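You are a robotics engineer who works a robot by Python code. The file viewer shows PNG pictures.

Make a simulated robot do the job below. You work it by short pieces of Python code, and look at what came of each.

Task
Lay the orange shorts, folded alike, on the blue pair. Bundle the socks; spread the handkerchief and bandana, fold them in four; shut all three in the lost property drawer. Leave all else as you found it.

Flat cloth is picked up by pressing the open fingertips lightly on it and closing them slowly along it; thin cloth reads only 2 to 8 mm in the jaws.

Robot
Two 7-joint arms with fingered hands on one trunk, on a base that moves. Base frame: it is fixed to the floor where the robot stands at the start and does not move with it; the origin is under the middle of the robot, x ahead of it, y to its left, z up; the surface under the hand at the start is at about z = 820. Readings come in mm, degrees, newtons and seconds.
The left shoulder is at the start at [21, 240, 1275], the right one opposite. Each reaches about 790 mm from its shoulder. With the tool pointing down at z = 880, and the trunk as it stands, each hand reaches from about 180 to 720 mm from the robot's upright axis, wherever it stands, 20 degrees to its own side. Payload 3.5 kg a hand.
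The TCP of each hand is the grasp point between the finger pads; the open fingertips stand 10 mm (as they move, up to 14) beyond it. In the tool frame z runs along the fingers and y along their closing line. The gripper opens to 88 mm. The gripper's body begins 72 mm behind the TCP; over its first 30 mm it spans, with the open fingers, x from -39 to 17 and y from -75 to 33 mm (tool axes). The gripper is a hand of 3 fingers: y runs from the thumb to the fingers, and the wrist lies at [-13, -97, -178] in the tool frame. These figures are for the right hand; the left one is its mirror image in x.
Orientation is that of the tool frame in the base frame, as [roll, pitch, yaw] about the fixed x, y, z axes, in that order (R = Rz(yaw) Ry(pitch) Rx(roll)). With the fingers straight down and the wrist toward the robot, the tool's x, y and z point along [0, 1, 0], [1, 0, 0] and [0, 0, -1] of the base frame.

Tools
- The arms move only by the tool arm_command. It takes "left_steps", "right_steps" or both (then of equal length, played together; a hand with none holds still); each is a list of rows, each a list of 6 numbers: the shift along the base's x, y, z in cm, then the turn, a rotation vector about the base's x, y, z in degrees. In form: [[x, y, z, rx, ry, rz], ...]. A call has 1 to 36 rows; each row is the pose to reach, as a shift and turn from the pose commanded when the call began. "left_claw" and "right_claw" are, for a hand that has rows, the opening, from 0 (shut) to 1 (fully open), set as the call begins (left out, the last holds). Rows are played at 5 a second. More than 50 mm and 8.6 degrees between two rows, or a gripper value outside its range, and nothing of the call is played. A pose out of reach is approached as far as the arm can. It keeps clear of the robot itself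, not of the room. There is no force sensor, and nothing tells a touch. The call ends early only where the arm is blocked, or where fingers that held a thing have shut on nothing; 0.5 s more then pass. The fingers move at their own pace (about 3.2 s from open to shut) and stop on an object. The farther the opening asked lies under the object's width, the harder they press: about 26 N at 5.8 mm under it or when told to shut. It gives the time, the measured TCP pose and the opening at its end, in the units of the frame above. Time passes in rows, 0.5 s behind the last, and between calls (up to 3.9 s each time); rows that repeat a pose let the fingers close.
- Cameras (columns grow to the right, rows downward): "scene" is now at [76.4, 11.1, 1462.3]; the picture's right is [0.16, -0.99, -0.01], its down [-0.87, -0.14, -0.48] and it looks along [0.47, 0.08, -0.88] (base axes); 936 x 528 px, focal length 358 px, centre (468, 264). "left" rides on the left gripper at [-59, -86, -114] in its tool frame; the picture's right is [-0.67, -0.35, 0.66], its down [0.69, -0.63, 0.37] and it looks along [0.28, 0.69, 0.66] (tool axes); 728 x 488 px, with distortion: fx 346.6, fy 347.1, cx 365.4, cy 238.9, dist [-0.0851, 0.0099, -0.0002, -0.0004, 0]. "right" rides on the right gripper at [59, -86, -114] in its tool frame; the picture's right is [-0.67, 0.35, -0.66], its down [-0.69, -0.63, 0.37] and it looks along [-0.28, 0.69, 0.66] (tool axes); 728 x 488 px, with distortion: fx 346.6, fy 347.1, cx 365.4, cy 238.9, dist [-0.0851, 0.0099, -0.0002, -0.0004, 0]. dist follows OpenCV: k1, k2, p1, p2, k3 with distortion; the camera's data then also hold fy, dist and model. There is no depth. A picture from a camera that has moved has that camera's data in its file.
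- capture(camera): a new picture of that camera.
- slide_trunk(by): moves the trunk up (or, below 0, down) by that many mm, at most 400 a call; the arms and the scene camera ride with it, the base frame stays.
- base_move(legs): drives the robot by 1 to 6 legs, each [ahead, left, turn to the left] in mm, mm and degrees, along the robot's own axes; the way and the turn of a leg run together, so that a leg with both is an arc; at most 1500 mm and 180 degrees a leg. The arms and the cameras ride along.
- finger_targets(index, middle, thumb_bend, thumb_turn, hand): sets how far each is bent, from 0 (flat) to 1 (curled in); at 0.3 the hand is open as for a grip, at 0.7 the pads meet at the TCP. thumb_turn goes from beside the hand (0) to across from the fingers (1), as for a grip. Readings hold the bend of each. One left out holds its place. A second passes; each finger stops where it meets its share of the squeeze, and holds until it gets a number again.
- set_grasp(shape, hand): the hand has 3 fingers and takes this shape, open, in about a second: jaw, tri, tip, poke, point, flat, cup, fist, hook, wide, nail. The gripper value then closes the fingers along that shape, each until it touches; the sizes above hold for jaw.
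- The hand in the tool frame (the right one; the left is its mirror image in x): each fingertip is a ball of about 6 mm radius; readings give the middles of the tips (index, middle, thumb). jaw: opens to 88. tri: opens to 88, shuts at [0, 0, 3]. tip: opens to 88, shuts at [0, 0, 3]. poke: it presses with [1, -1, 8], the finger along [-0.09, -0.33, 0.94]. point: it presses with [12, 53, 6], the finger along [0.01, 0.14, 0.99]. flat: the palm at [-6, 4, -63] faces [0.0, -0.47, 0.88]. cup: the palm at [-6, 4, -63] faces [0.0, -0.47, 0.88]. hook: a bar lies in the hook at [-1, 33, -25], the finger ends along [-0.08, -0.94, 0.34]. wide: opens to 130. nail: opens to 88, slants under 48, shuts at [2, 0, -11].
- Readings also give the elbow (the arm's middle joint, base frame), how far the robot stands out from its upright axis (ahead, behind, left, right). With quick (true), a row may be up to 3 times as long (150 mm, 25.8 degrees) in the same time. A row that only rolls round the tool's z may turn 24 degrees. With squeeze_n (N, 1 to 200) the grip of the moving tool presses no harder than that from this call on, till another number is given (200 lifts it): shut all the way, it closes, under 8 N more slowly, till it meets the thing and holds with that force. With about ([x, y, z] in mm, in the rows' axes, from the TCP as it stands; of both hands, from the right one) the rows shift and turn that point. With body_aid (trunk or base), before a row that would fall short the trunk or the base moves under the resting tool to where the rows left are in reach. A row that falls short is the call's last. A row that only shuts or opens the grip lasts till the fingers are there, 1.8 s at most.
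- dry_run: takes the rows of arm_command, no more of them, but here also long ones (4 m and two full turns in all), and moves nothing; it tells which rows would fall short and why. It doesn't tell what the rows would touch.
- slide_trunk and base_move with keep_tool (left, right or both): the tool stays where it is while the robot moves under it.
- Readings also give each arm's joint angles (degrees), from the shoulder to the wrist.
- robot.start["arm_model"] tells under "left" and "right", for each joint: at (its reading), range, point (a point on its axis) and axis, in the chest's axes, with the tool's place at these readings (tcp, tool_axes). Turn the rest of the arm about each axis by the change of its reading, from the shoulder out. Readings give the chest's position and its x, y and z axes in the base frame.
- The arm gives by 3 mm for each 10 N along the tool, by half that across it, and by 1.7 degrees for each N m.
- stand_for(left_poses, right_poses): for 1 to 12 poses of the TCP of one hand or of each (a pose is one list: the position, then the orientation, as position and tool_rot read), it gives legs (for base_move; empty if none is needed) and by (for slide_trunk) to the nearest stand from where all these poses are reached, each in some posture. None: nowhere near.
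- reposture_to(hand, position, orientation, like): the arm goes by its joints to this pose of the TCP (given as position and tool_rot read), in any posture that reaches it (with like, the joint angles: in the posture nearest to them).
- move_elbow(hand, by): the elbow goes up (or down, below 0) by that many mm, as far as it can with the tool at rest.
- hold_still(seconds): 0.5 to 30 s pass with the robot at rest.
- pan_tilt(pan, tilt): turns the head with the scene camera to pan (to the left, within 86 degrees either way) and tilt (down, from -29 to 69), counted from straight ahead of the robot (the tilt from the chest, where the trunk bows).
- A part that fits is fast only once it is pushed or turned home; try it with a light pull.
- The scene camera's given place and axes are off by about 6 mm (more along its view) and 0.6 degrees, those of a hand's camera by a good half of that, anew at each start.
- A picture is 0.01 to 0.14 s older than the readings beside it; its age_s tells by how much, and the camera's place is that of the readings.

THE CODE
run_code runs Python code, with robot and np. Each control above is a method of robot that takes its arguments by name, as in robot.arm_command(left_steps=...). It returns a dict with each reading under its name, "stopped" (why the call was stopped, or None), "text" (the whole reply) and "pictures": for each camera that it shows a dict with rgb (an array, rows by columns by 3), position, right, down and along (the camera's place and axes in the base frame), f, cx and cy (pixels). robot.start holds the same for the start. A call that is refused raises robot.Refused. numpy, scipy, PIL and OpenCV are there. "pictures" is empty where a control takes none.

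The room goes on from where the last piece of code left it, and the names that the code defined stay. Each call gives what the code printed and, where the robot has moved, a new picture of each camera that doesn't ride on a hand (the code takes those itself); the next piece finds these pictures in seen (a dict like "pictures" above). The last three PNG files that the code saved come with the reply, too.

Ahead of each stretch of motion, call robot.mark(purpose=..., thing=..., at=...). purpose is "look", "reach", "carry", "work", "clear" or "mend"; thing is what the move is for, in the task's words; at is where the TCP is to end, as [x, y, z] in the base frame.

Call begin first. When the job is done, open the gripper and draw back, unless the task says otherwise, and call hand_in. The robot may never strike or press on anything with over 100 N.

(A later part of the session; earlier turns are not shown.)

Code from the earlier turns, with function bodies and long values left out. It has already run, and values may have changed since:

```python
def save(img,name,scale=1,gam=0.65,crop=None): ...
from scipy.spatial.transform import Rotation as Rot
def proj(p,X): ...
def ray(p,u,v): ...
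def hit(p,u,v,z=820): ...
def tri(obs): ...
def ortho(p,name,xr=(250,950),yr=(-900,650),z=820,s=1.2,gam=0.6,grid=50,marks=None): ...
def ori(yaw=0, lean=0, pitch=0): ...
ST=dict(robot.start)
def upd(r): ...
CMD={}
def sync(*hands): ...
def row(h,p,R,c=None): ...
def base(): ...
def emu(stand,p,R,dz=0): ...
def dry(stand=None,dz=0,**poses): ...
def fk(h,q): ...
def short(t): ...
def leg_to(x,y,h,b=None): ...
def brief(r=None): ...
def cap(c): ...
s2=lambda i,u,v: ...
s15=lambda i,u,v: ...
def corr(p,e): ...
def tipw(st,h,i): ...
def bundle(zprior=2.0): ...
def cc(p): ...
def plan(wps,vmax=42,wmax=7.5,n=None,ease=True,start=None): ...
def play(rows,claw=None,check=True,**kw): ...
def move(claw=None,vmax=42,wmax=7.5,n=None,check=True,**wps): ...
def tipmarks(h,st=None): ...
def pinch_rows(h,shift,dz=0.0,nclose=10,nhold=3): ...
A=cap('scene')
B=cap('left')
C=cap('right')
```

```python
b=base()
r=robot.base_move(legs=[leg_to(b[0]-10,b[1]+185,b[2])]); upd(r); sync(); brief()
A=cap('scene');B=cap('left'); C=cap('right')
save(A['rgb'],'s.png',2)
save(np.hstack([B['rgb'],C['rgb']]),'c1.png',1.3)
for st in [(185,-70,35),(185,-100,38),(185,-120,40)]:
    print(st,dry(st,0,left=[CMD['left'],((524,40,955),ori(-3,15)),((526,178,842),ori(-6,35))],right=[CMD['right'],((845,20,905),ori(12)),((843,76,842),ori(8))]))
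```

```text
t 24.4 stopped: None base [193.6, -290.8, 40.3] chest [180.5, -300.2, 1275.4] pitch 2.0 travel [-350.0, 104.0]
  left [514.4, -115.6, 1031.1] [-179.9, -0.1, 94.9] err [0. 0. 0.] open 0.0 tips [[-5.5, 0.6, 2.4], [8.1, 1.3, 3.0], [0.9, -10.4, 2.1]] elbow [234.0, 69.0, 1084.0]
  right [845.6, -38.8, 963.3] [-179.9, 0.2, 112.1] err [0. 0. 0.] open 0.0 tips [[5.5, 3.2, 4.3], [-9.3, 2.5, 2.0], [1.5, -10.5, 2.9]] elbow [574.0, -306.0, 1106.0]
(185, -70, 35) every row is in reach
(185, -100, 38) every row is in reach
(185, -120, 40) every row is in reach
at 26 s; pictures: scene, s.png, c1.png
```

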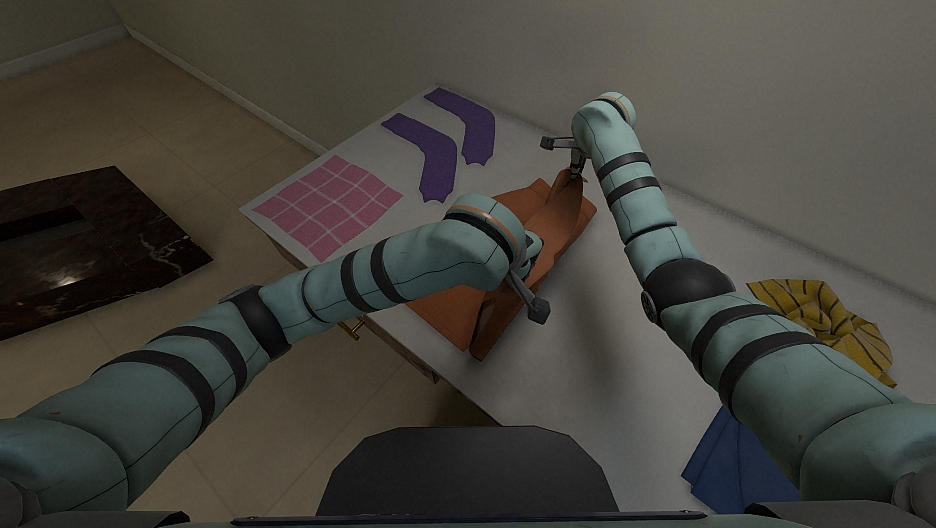

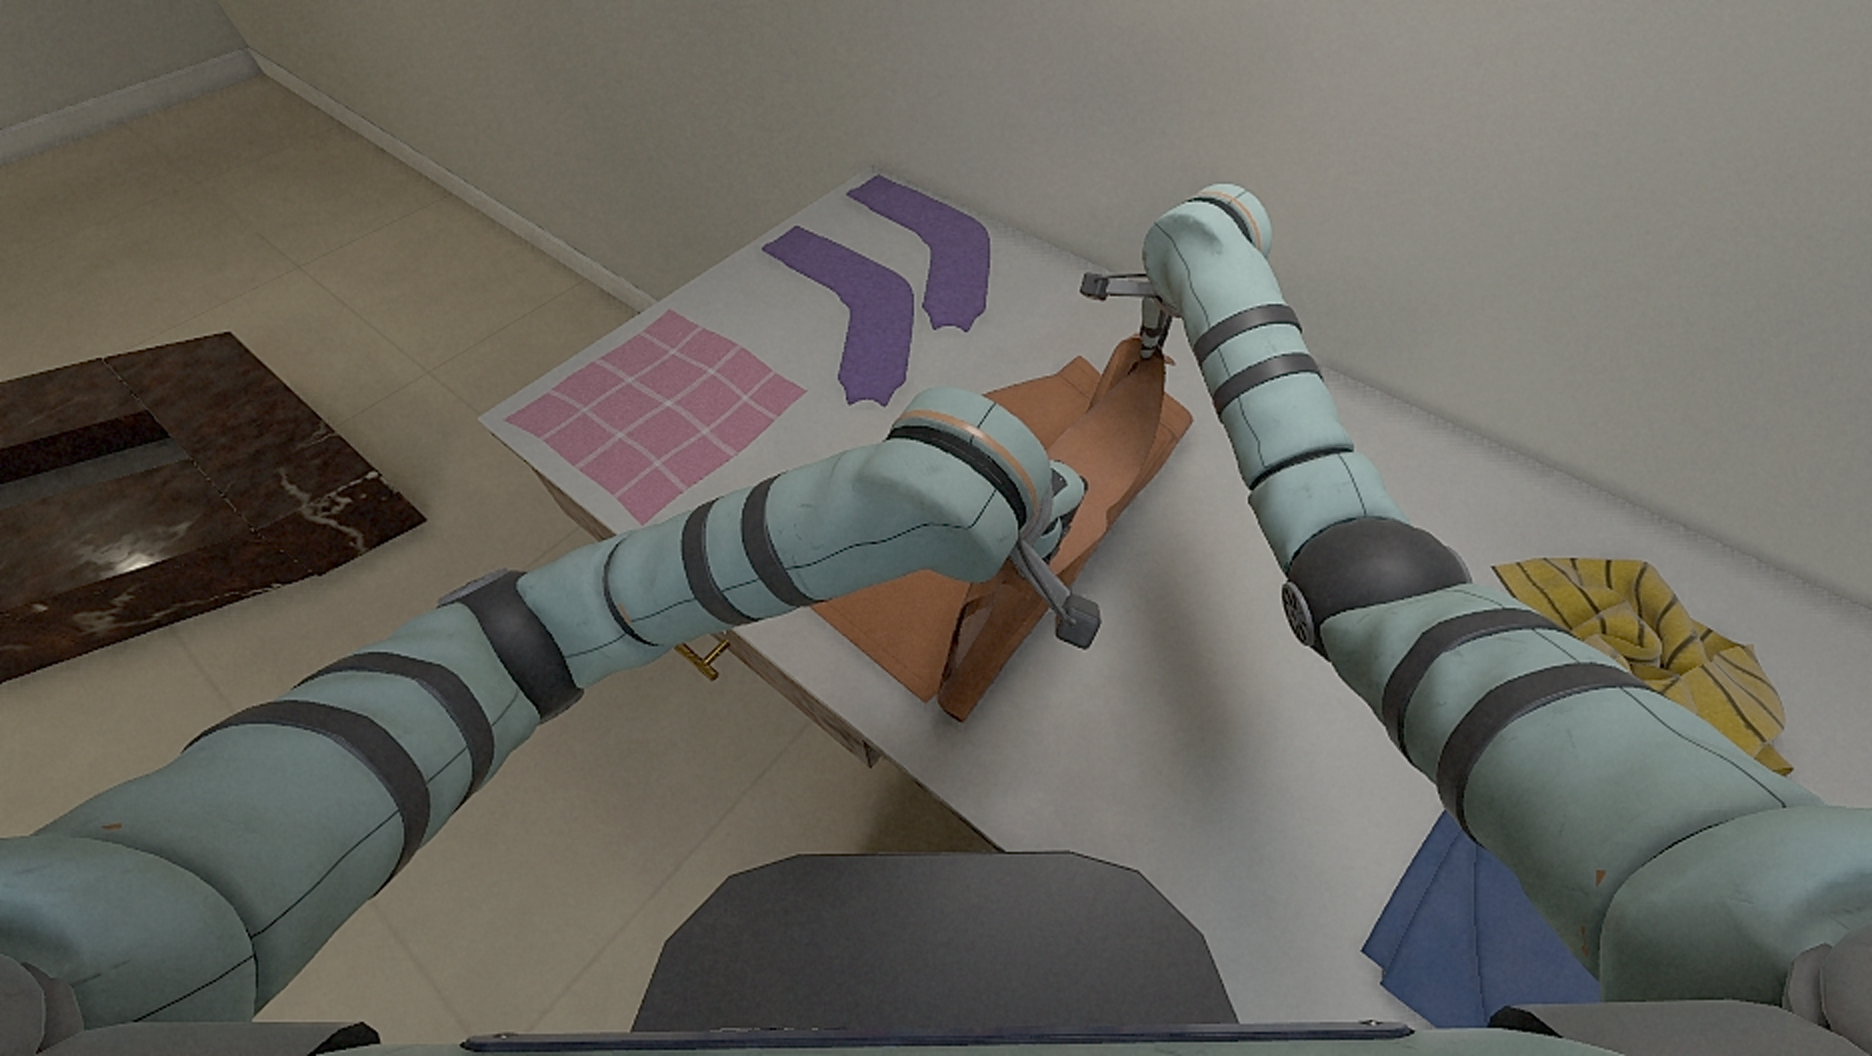

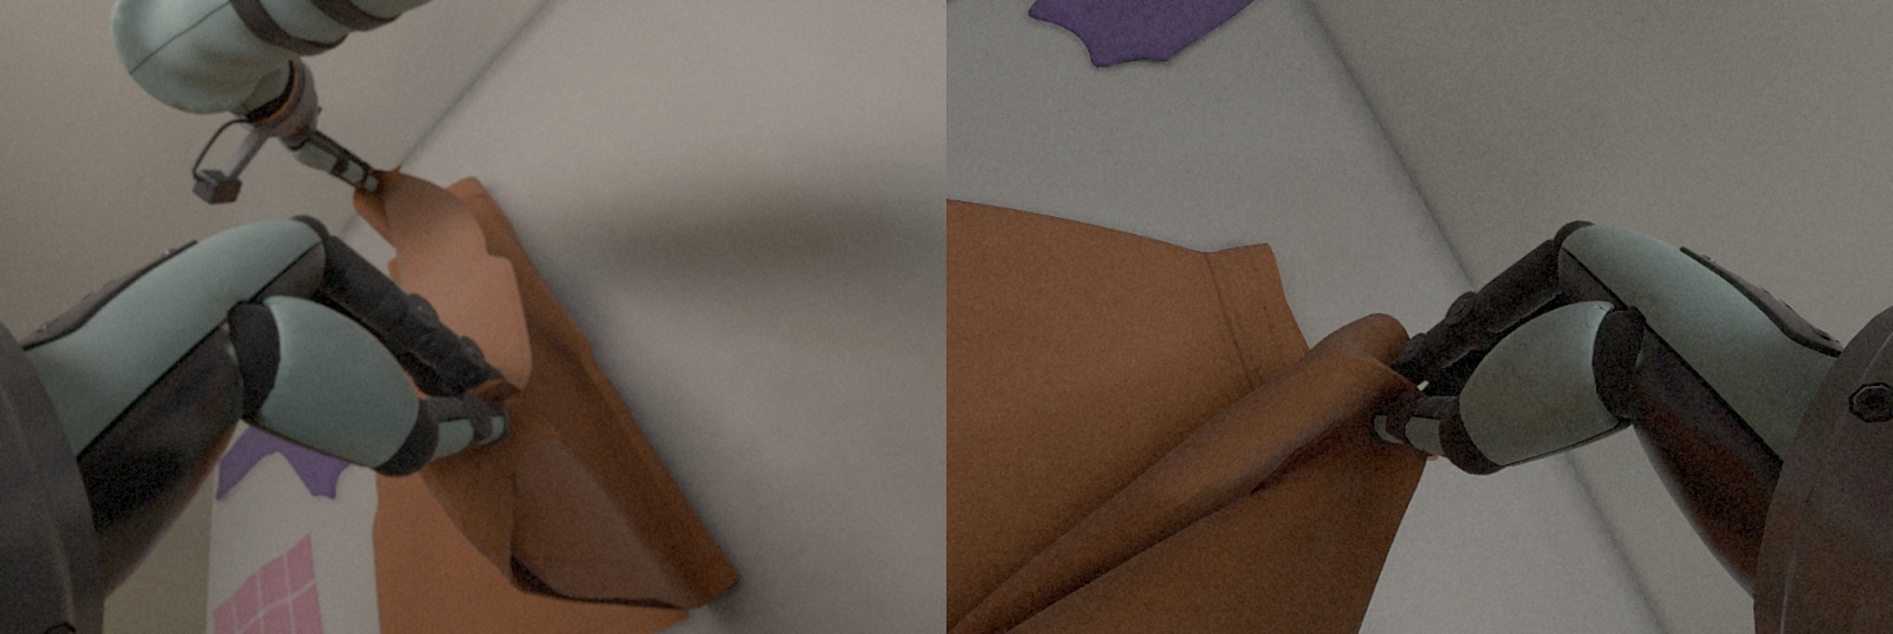

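```python
def rollx(R,a): return Rot.from_euler('x',-a,degrees=True)*R
for st in [(185,-70,35),(185,0,35),(180,60,35),(180,0,25),(180,60,25),(180,120,25),(180,120,15),(180,-20,45),(180,50,45)]:
    wl={'left':[((520,-20,1005),rollx(ori(3),45)),((524,90,920),rollx(ori(0),85)),((526,178,858),rollx(ori(0),72))],
        'right':[((846,-10,945),rollx(ori(20),35)),((845,30,912),rollx(ori(15),70)),((843,76,860),rollx(ori(12),58))]}
    print(st,short(dry(st,0,left=[CMD['left']]+wl['left'],right=[CMD['right']]+wl['right'])))
```

```text
(185, -70, 35) right : row 3, 4 (row 3: the arm is stretched; short by 24.0 mm and 16.0 degrees; trunk -200.0 mm
(185, 0, 35) left : row 1, 2 (row 1: the arm would meet the robot's body; short by 66.0 mm and 1.0 degrees; another posture of the arm reaches the last pose | righ
(180, 60, 35) left : row 1, 2 (row 1: the arm would meet the robot's body; short by 122.0 mm and 2.0 degrees; another posture of the arm reaches the last pose | rig
(180, 0, 25) left : row 1 (row 1: the arm would meet the robot's body; short by 13.0 mm and 1.0 degrees; another posture of the arm reaches the last pose | right :
(180, 60, 25) left : row 1, 2 (row 1: the arm would meet the robot's body; short by 64.0 mm and 4.0 degrees; another posture of the arm reaches the last pose | righ
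(180, 120, 25) left : row 1, 2 (row 1: the arm would meet the robot's body; short by 150.0 mm and 8.0 degrees; another posture of the arm reaches the last pose | rig
(180, 120, 15) left : row 1, 2 (row 1: the arm would meet the robot's body; short by 76.0 mm and 7.0 degrees; another posture of the arm reaches the last pose | righ
(180, -20, 45) left : row 1, 2 (row 1: the arm would meet the robot's body; short by 72.0 mm and 1.0 degrees; another posture of the arm reaches the last pose | righ
(180, 50, 45) left : row 1, 2 (row 1: the arm would meet the robot's body; short by 144.0 mm and 2.0 degrees; another posture of the arm reaches the last pose
at 26 s; pictures: scene
```

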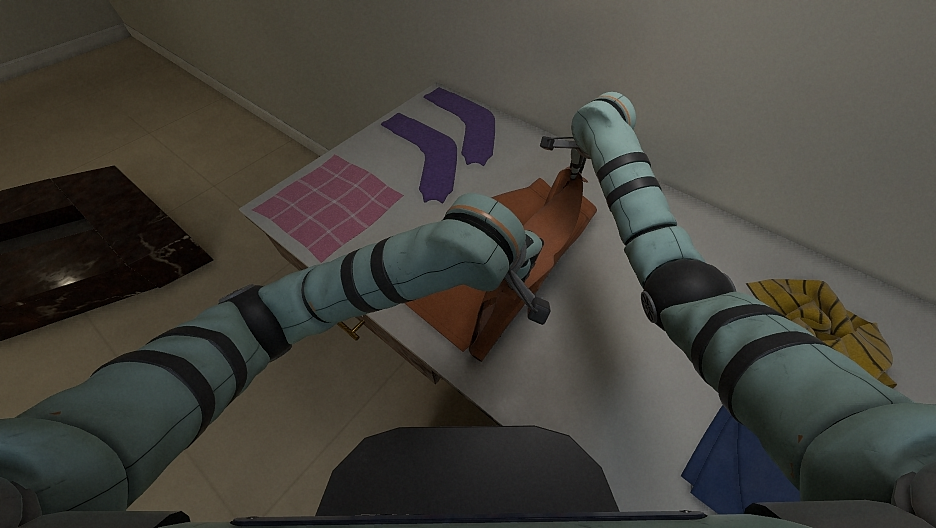

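```python
L1=((521,15,985),rollx(ori(3),55)); R1=((843,-35,958),rollx(ori(22),5))
print('now',dry(left=[L1],right=[R1]))
for st in [(180,20,45),(180,40,45),(180,60,40),(180,80,40),(178,100,35),(180,20,50)]:
    wl={'left':[L1,((524,100,925),rollx(ori(0),90)),((526,178,858),rollx(ori(0),72))],
        'right':[R1,((845,30,912),rollx(ori(15),70)),((843,76,860),rollx(ori(12),58))]}
    print(st,dry(st,0,**wl)[:330])
```

```text
now every row is in reach
(180, 20, 45) every row is in reach
(180, 40, 45) every row is in reach
(180, 60, 40) every row is in reach
(180, 80, 40) every row is in reach
(178, 100, 35) every row is in reach
(180, 20, 50) every row is in reach
at 26 s; pictures: scene
```

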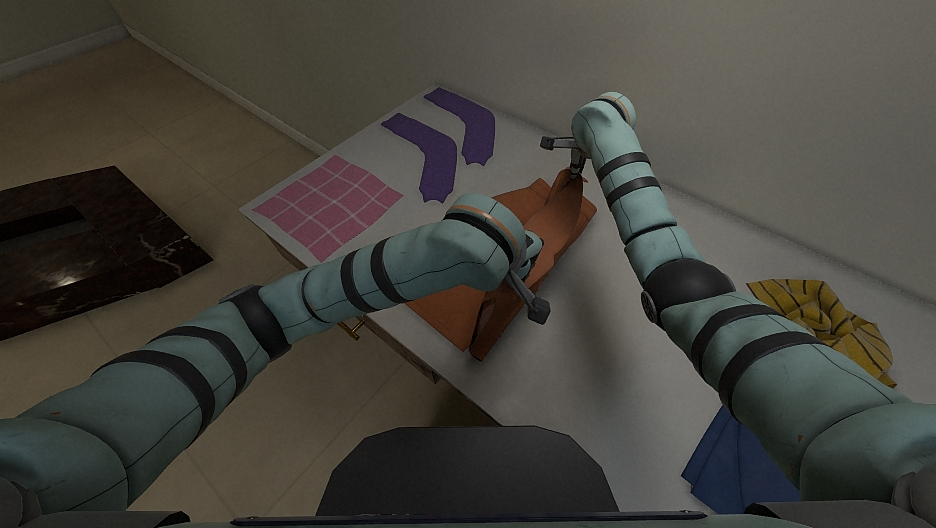

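```python
move(left=[L1],right=[R1],vmax=32,wmax=7)
r=robot.base_move(legs=[leg_to(176,50,42)],keep_tool='both'); upd(r); brief(); sync()
A=cap('scene');B=cap('left'); C=cap('right')
save(A['rgb'],'s.png',2)
save(np.hstack([B['rgb'],C['rgb']]),'c1.png',1.3)
```

```text
t 27.9 stopped: None base [193.6, -291.0, 40.3] chest [179.9, -301.3, 1275.4] pitch 1.9 travel [-350.0, 104.0]
  left [520.8, 14.6, 985.1] [-176.2, 54.7, 95.0] err [-0.2 -0.4  0.1] open 0.0 tips [[-5.5, 0.6, 2.4], [8.1, 1.3, 3.0], [0.9, -10.4, 2.1]] elbow [142.0, 97.0, 1053.0]
  right [842.8, -35.5, 958.8] [-178.0, 4.3, 112.2] err [-0.2 -0.5  0.8] open 0.0 tips [[5.5, 3.2, 4.3], [-9.3, 2.5, 2.0], [0.3, -11.3, 2.9]] elbow [574.0, -292.0, 1119.0]
t 37.3 stopped: stopped in leg 1: the robot was blocked; the commanded pose is now the measured one base [179.0, -52.3, 41.6] chest [168.4, -62.6, 1275.9] pitch 1.8 travel [-351.0, 104.0]
  left [520.0, 15.8, 985.6] [-175.6, 55.1, 95.4] err [-1.   0.8  0.6] open 0.0 tips [[-5.5, 0.6, 2.4], [8.1, 1.3, 3.0], [0.9, -10.4, 2.1]] elbow [150.0, 229.0, 1007.0]
  right [841.8, -34.0, 958.1] [-178.2, 4.5, 112.2] err [-1.2  1.   0.1] open 0.0 tips [[5.5, 3.2, 4.3], [-9.3, 2.5, 2.0], [0.3, -11.3, 2.9]] elbow [535.0, -216.0, 1030.0]
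at 37 s; pictures: scene, s.png, c1.png
```

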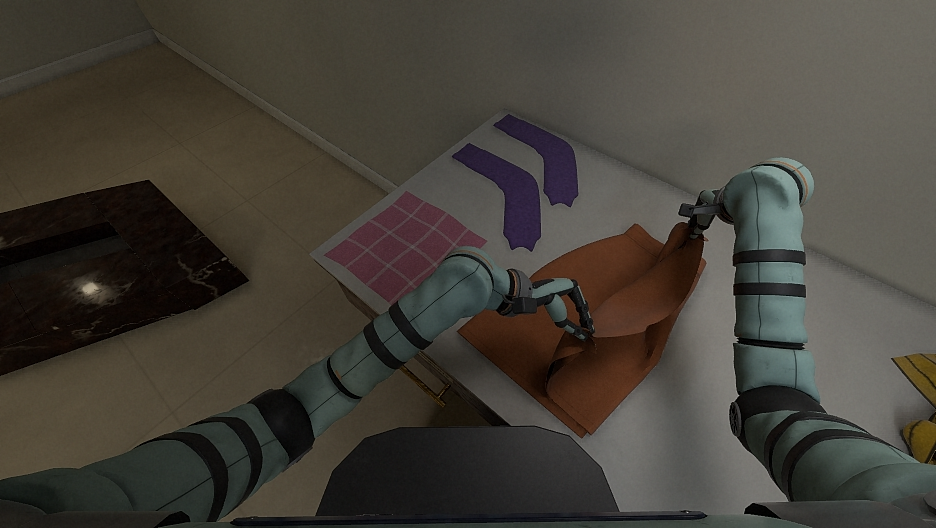

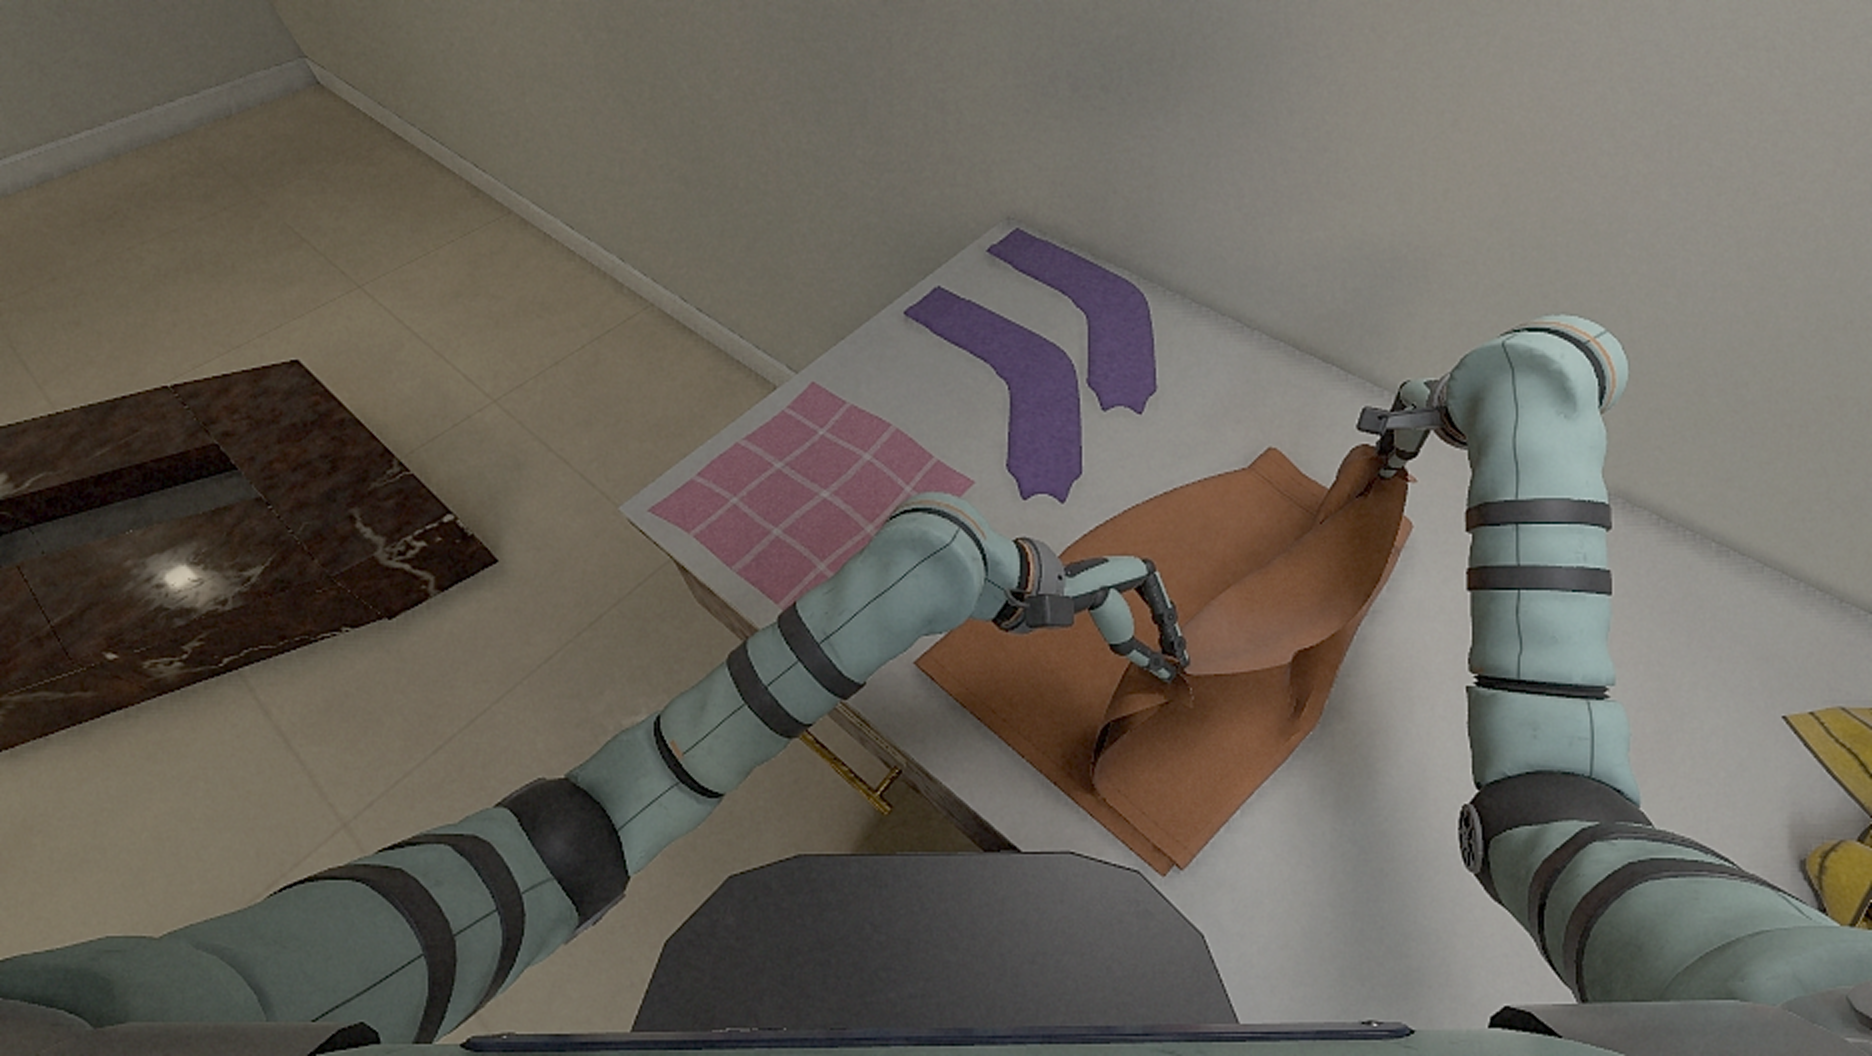

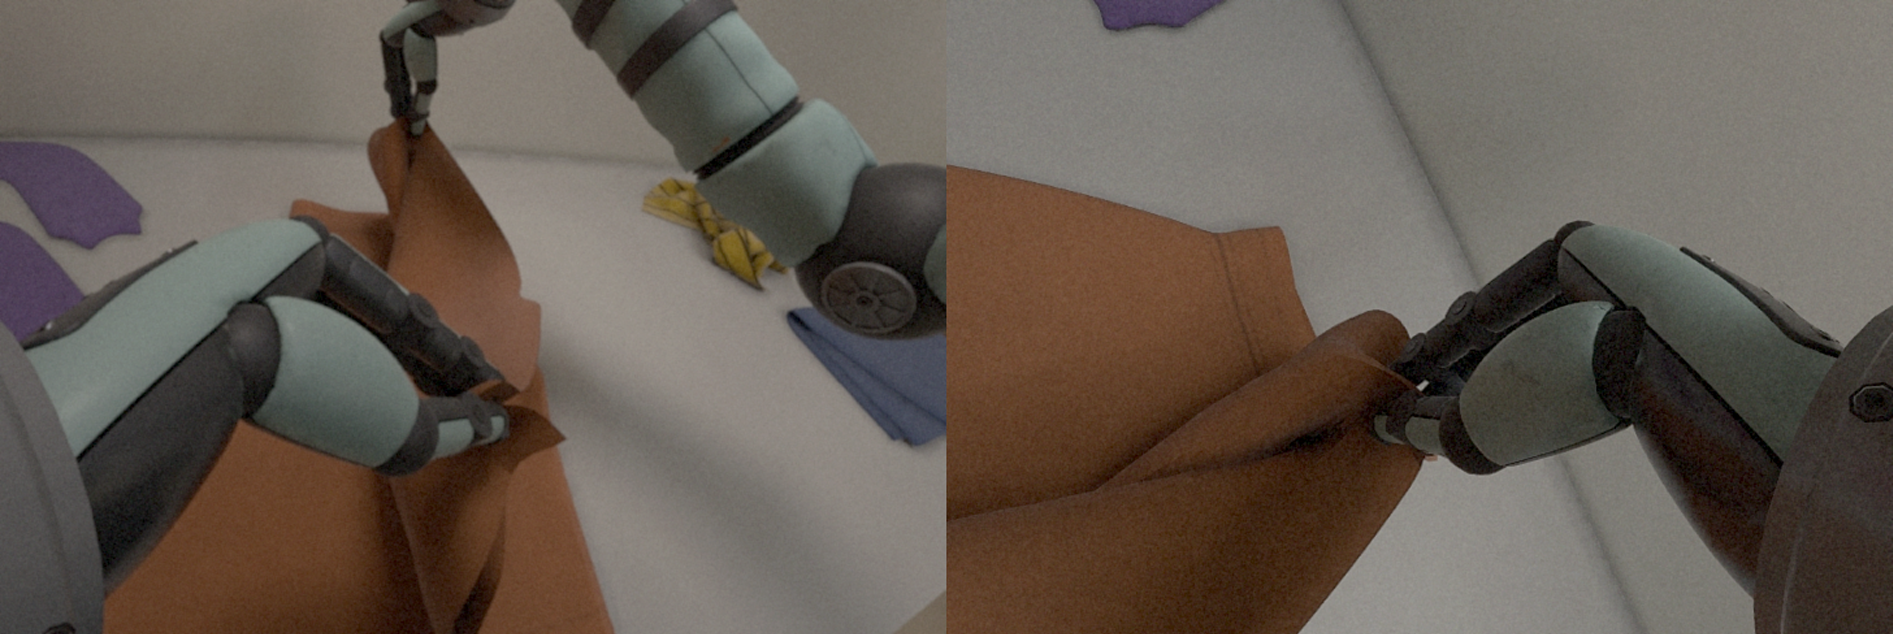

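```python
for a in [60,70,80]:
  for yy in [-25,-10]:
    print(a,yy,short(dry(left=[((520,75,945),rollx(ori(0),105))],right=[((846,yy,945),rollx(ori(22),a))])))
for a in [25,32,40]:
    print(a,short(dry(left=[((526,178,858),rollx(ori(0),72))],right=[((843,76,852),rollx(ori(18),a))])))
```

```text
60 -25 every row is in reach
60 -10 every row is in reach
70 -25 every row is in reach
70 -10 every row is in reach
80 -25 every row is in reach
80 -10 every row is in reach
25 every row is in reach
32 every row is in reach
40 right : row 1 (row 1: the arm is stretched; short by 4.0 mm and 1.0 degrees; trunk -100.0 mm
at 37 s; pictures: scene
```

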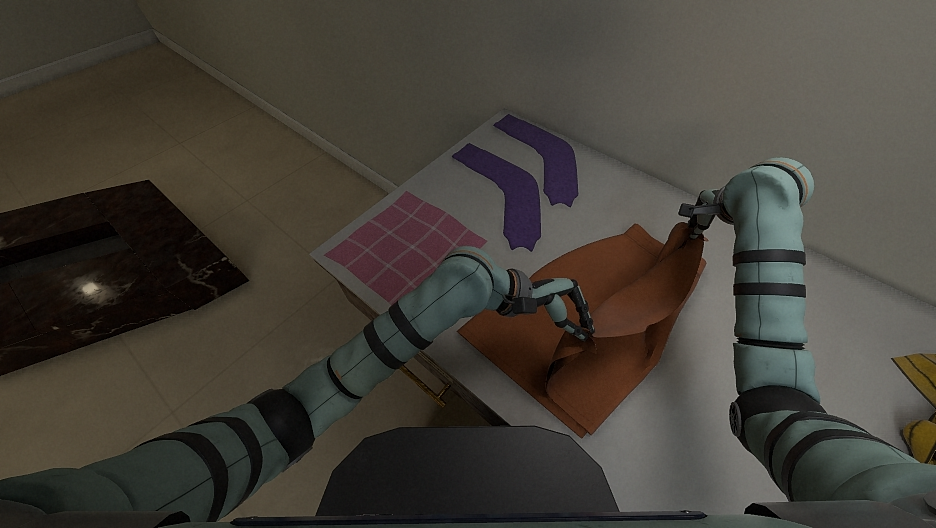

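```python
move(left=[((520,62,958),rollx(ori(0),105))],right=[((848,-14,948),rollx(ori(22),84))],vmax=32,wmax=7.3)
A=cap('scene');B=cap('left'); C=cap('right')
save(A['rgb'],'s.png',3,crop=(330,100,830,480))
save(np.hstack([B['rgb'],C['rgb']]),'c1.png',1.3)
```

```text
NOT PLAYED: right hand would fall short: row 12 (row 12: the arm is stretched; short by 3.0 mm and 3.0 degrees; the last pose is in reach with the trunk moved by -100.0 mm; with body_aid the robot looks for a place from which the rows are in reach)
left fingertips at the last pose, as now bent (base frame): [[520.0, 61.0, 964.0], [521.0, 57.0, 951.0], [509.0, 60.0, 958.0]]
right fingertips at the last pose, as now bent (base frame): [[849.0, -17.0, 942.0], [853.0, -17.0, 955.0], [837.0, -17.0, 951.0]]
at 37 s; pictures: scene, s.png, c1.png
```

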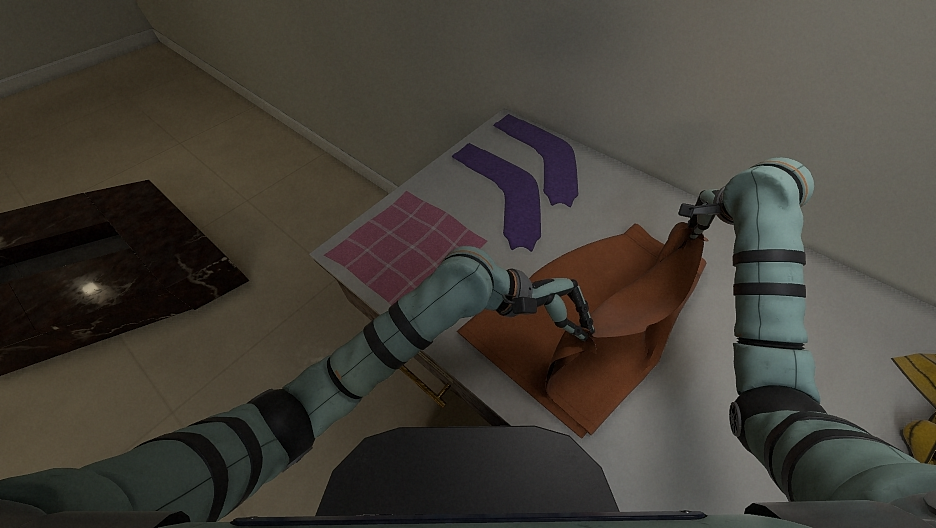

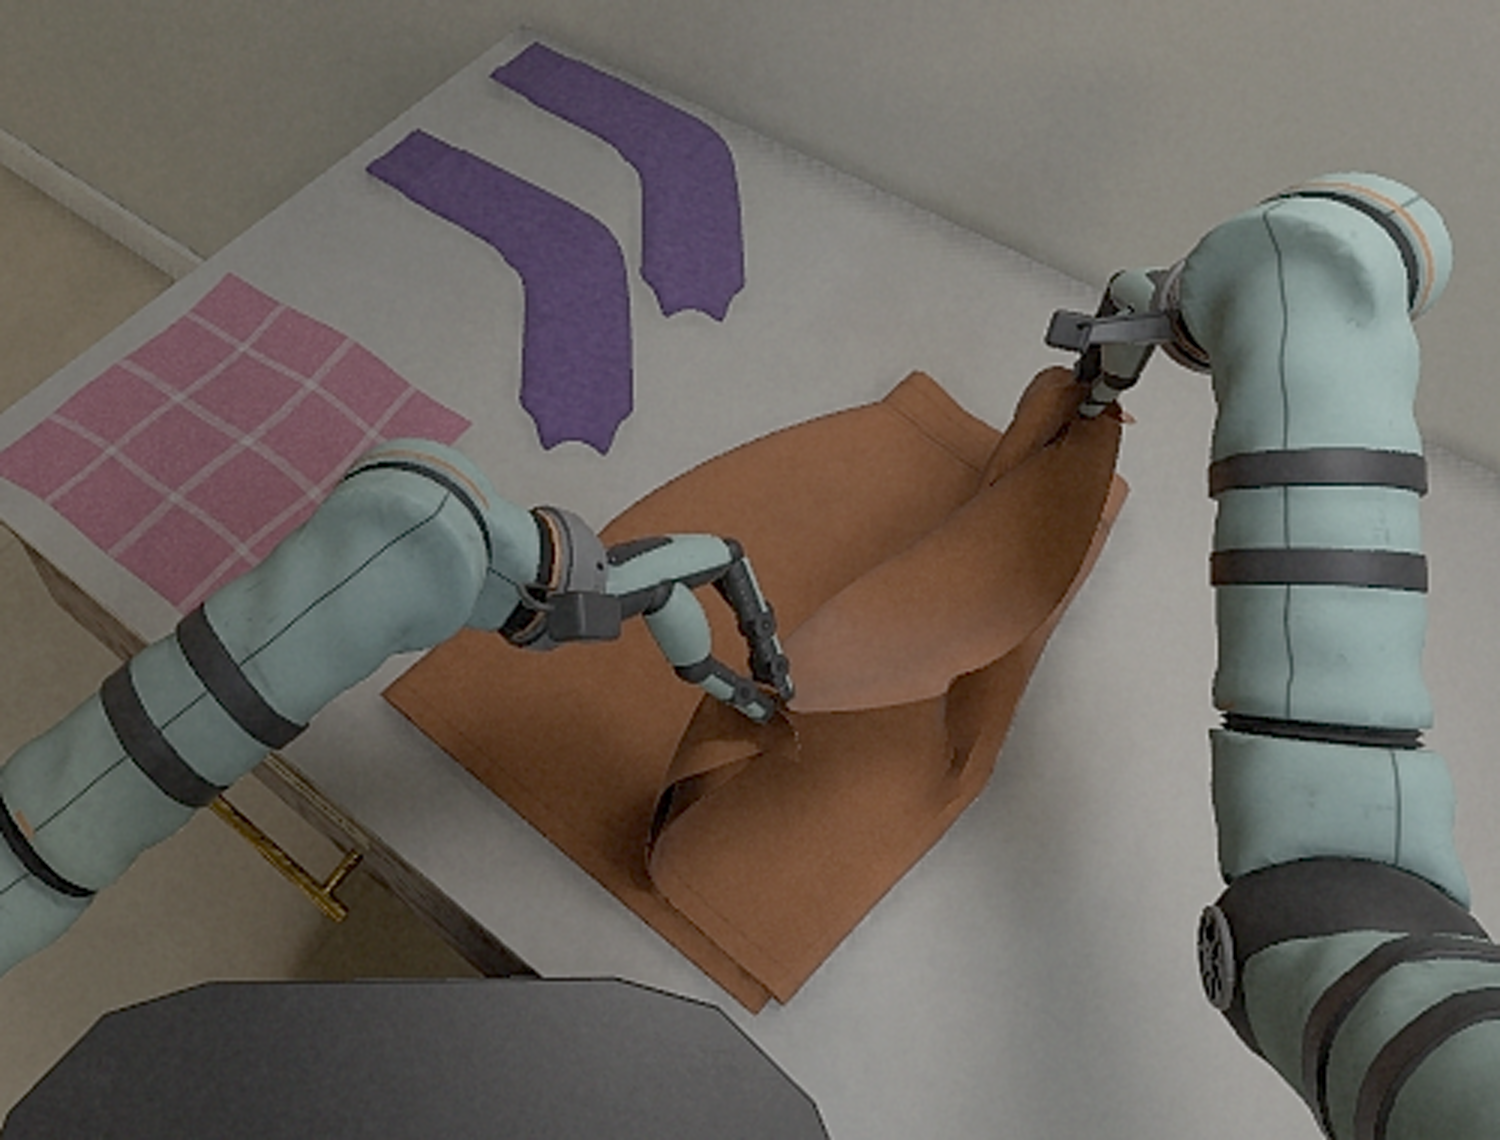

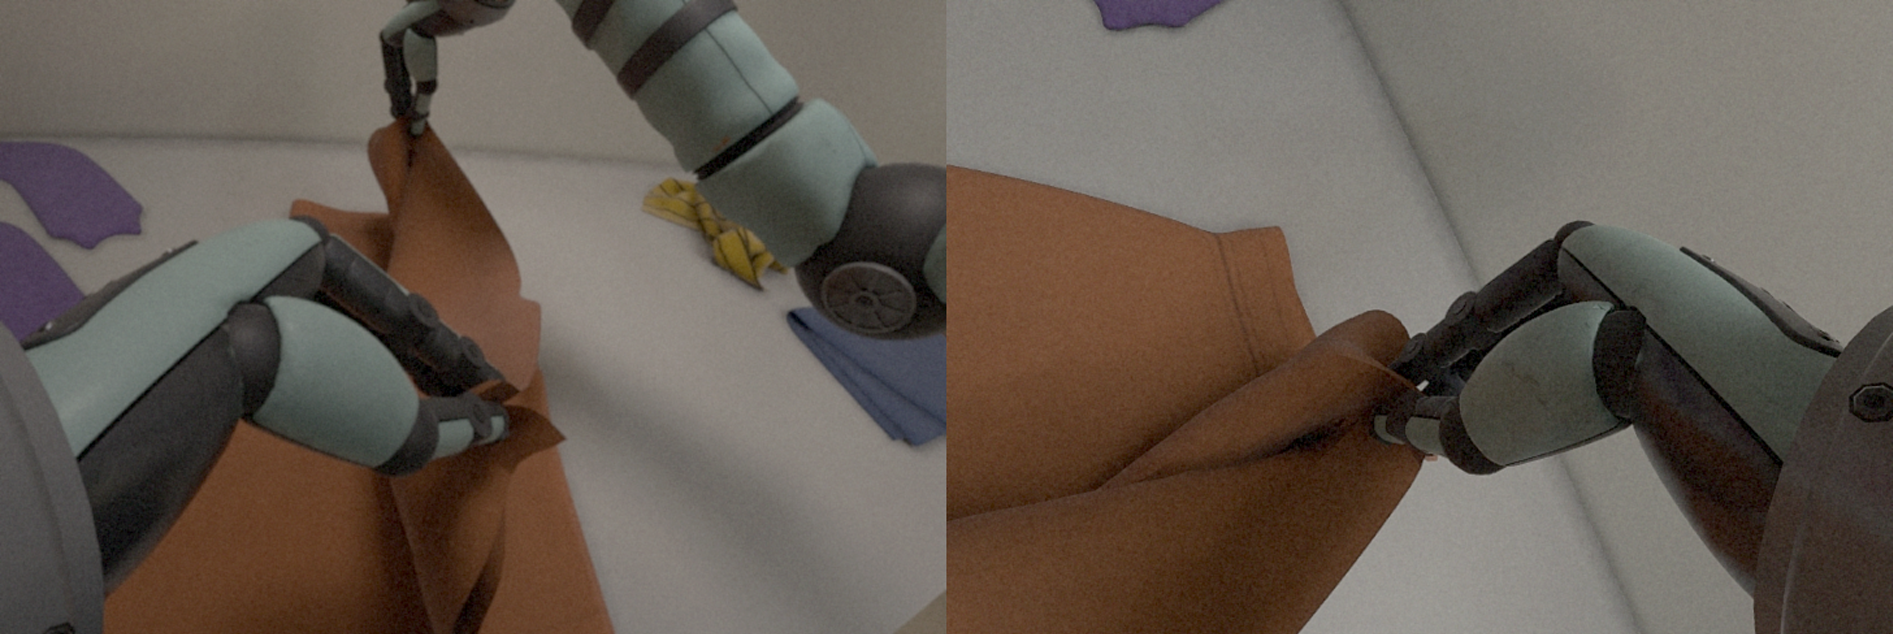

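```python
move(left=[((516,62,958),rollx(ori(0),105))],right=[((845,-20,950),rollx(ori(22),80))],vmax=32,wmax=7.3)
A=cap('scene');B=cap('left'); C=cap('right')
save(A['rgb'],'s.png',3,crop=(330,100,830,480))
save(np.hstack([B['rgb'],C['rgb']]),'c1.png',1.3)
```

```text
t 39.8 stopped: None base [179.0, -52.3, 41.6] chest [168.1, -62.3, 1275.6] pitch 1.8 travel [-351.0, 104.0]
  left [515.5, 61.9, 958.2] [-0.4, 75.1, -90.3] err [-0.5 -0.1  0.2] open 0.0 tips [[-5.5, 0.6, 2.4], [8.1, 1.3, 3.0], [0.9, -10.4, 2.1]] elbow [147.0, 200.0, 998.0]
  right [845.0, -19.5, 950.5] [-114.8, 66.0, 157.0] err [0.  0.5 0.5] open 0.0 tips [[5.5, 3.2, 4.3], [-9.3, 2.5, 2.0], [0.3, -11.3, 2.9]] elbow [572.0, -52.0, 1123.0]
at 40 s; pictures: scene, s.png, c1.png
```

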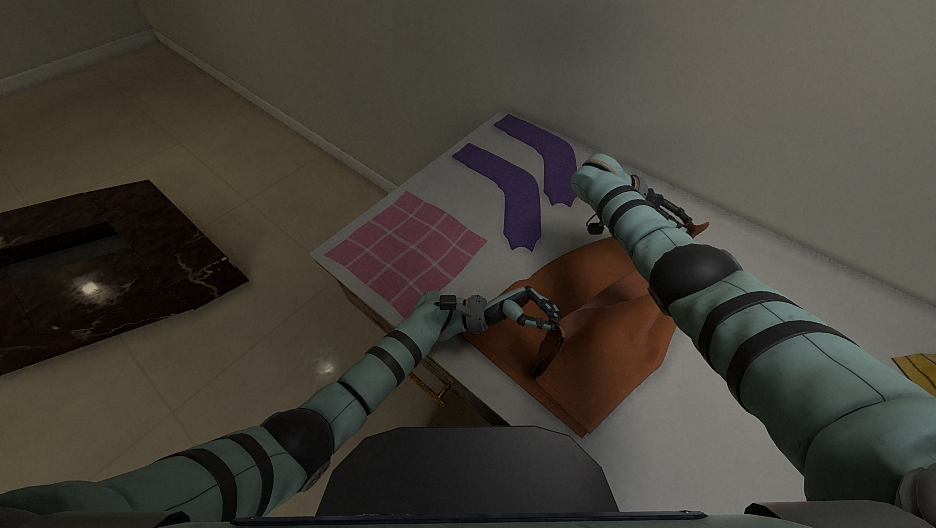

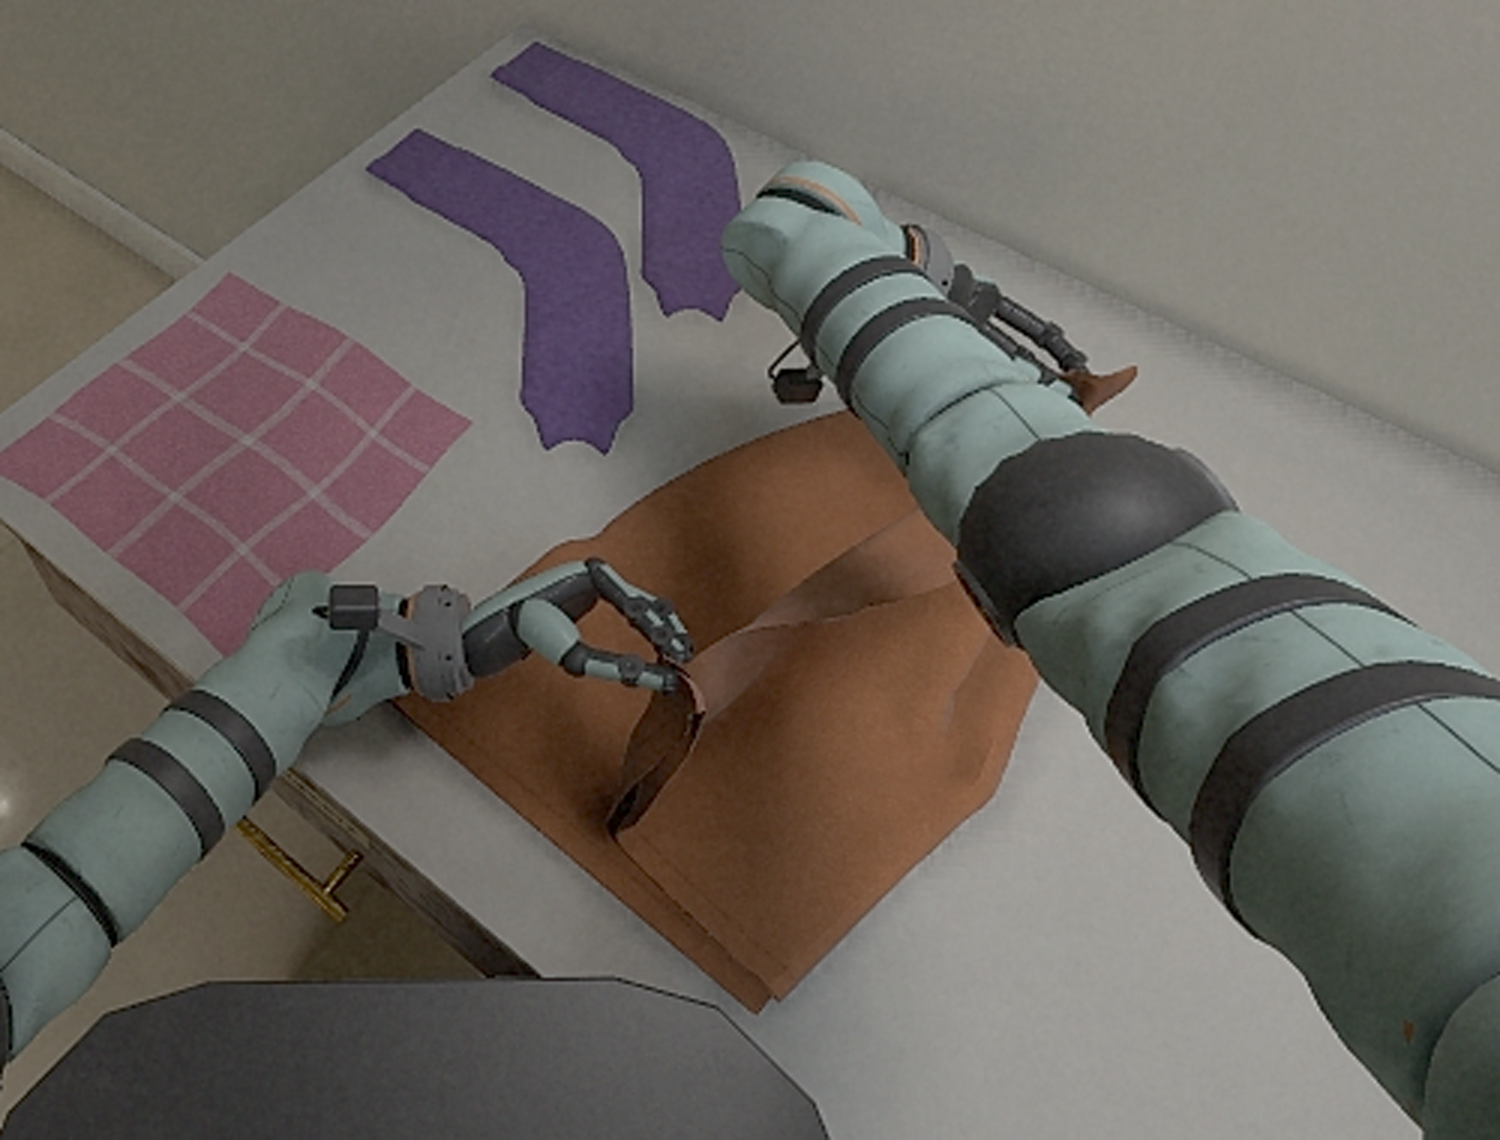

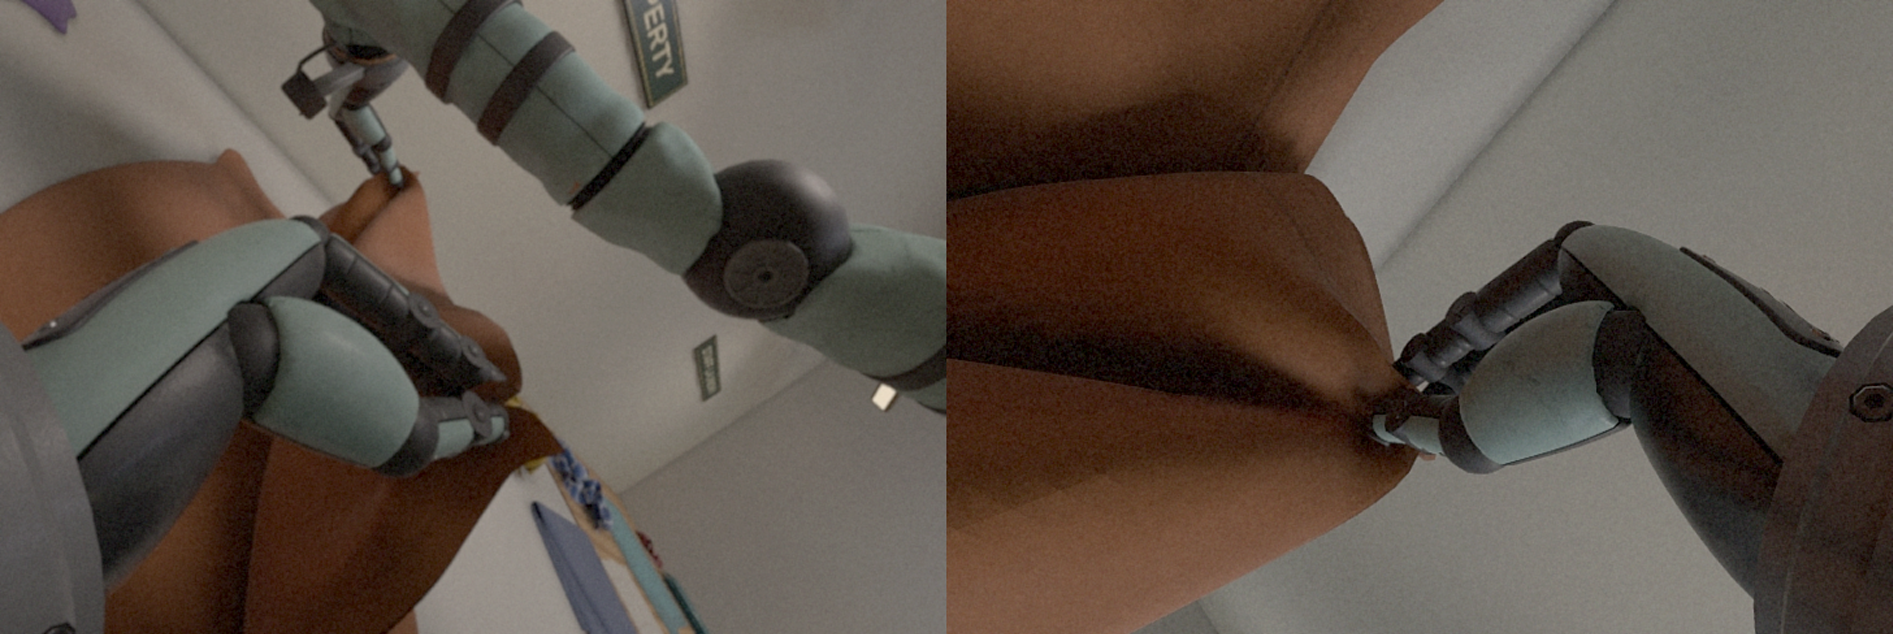

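```python
move(left=[((518,130,908),rollx(ori(0),96)),((520,175,868),rollx(ori(-2),84))],right=[((844,30,905),rollx(ori(20),54)),((843,72,856),rollx(ori(18),34))],vmax=26,wmax=7)
A=cap('scene');B=cap('left'); C=cap('right')
save(A['rgb'],'s.png',3,crop=(330,100,830,480))
save(np.hstack([B['rgb'],C['rgb']]),'c1.png',1.3)
```

```text
t 42.2 stopped: None base [179.0, -52.2, 41.6] chest [167.8, -62.2, 1276.5] pitch 1.8 travel [-351.0, 104.0]
  left [520.0, 175.3, 868.1] [160.7, 83.6, 70.7] err [0.  0.3 0.1] open 0.0 tips [[-5.5, 0.6, 2.4], [8.1, 1.3, 3.0], [0.9, -10.4, 2.1]] elbow [235.0, 255.0, 1068.0]
  right [842.5, 72.8, 855.8] [-168.4, 32.2, 111.5] err [-0.5  0.8 -0.2] open 0.0 tips [[5.5, 3.2, 4.3], [-9.7, 0.9, 3.4], [0.3, -11.3, 2.9]] elbow [566.0, -71.0, 1100.0]
at 42 s; pictures: scene, s.png, c1.png
```

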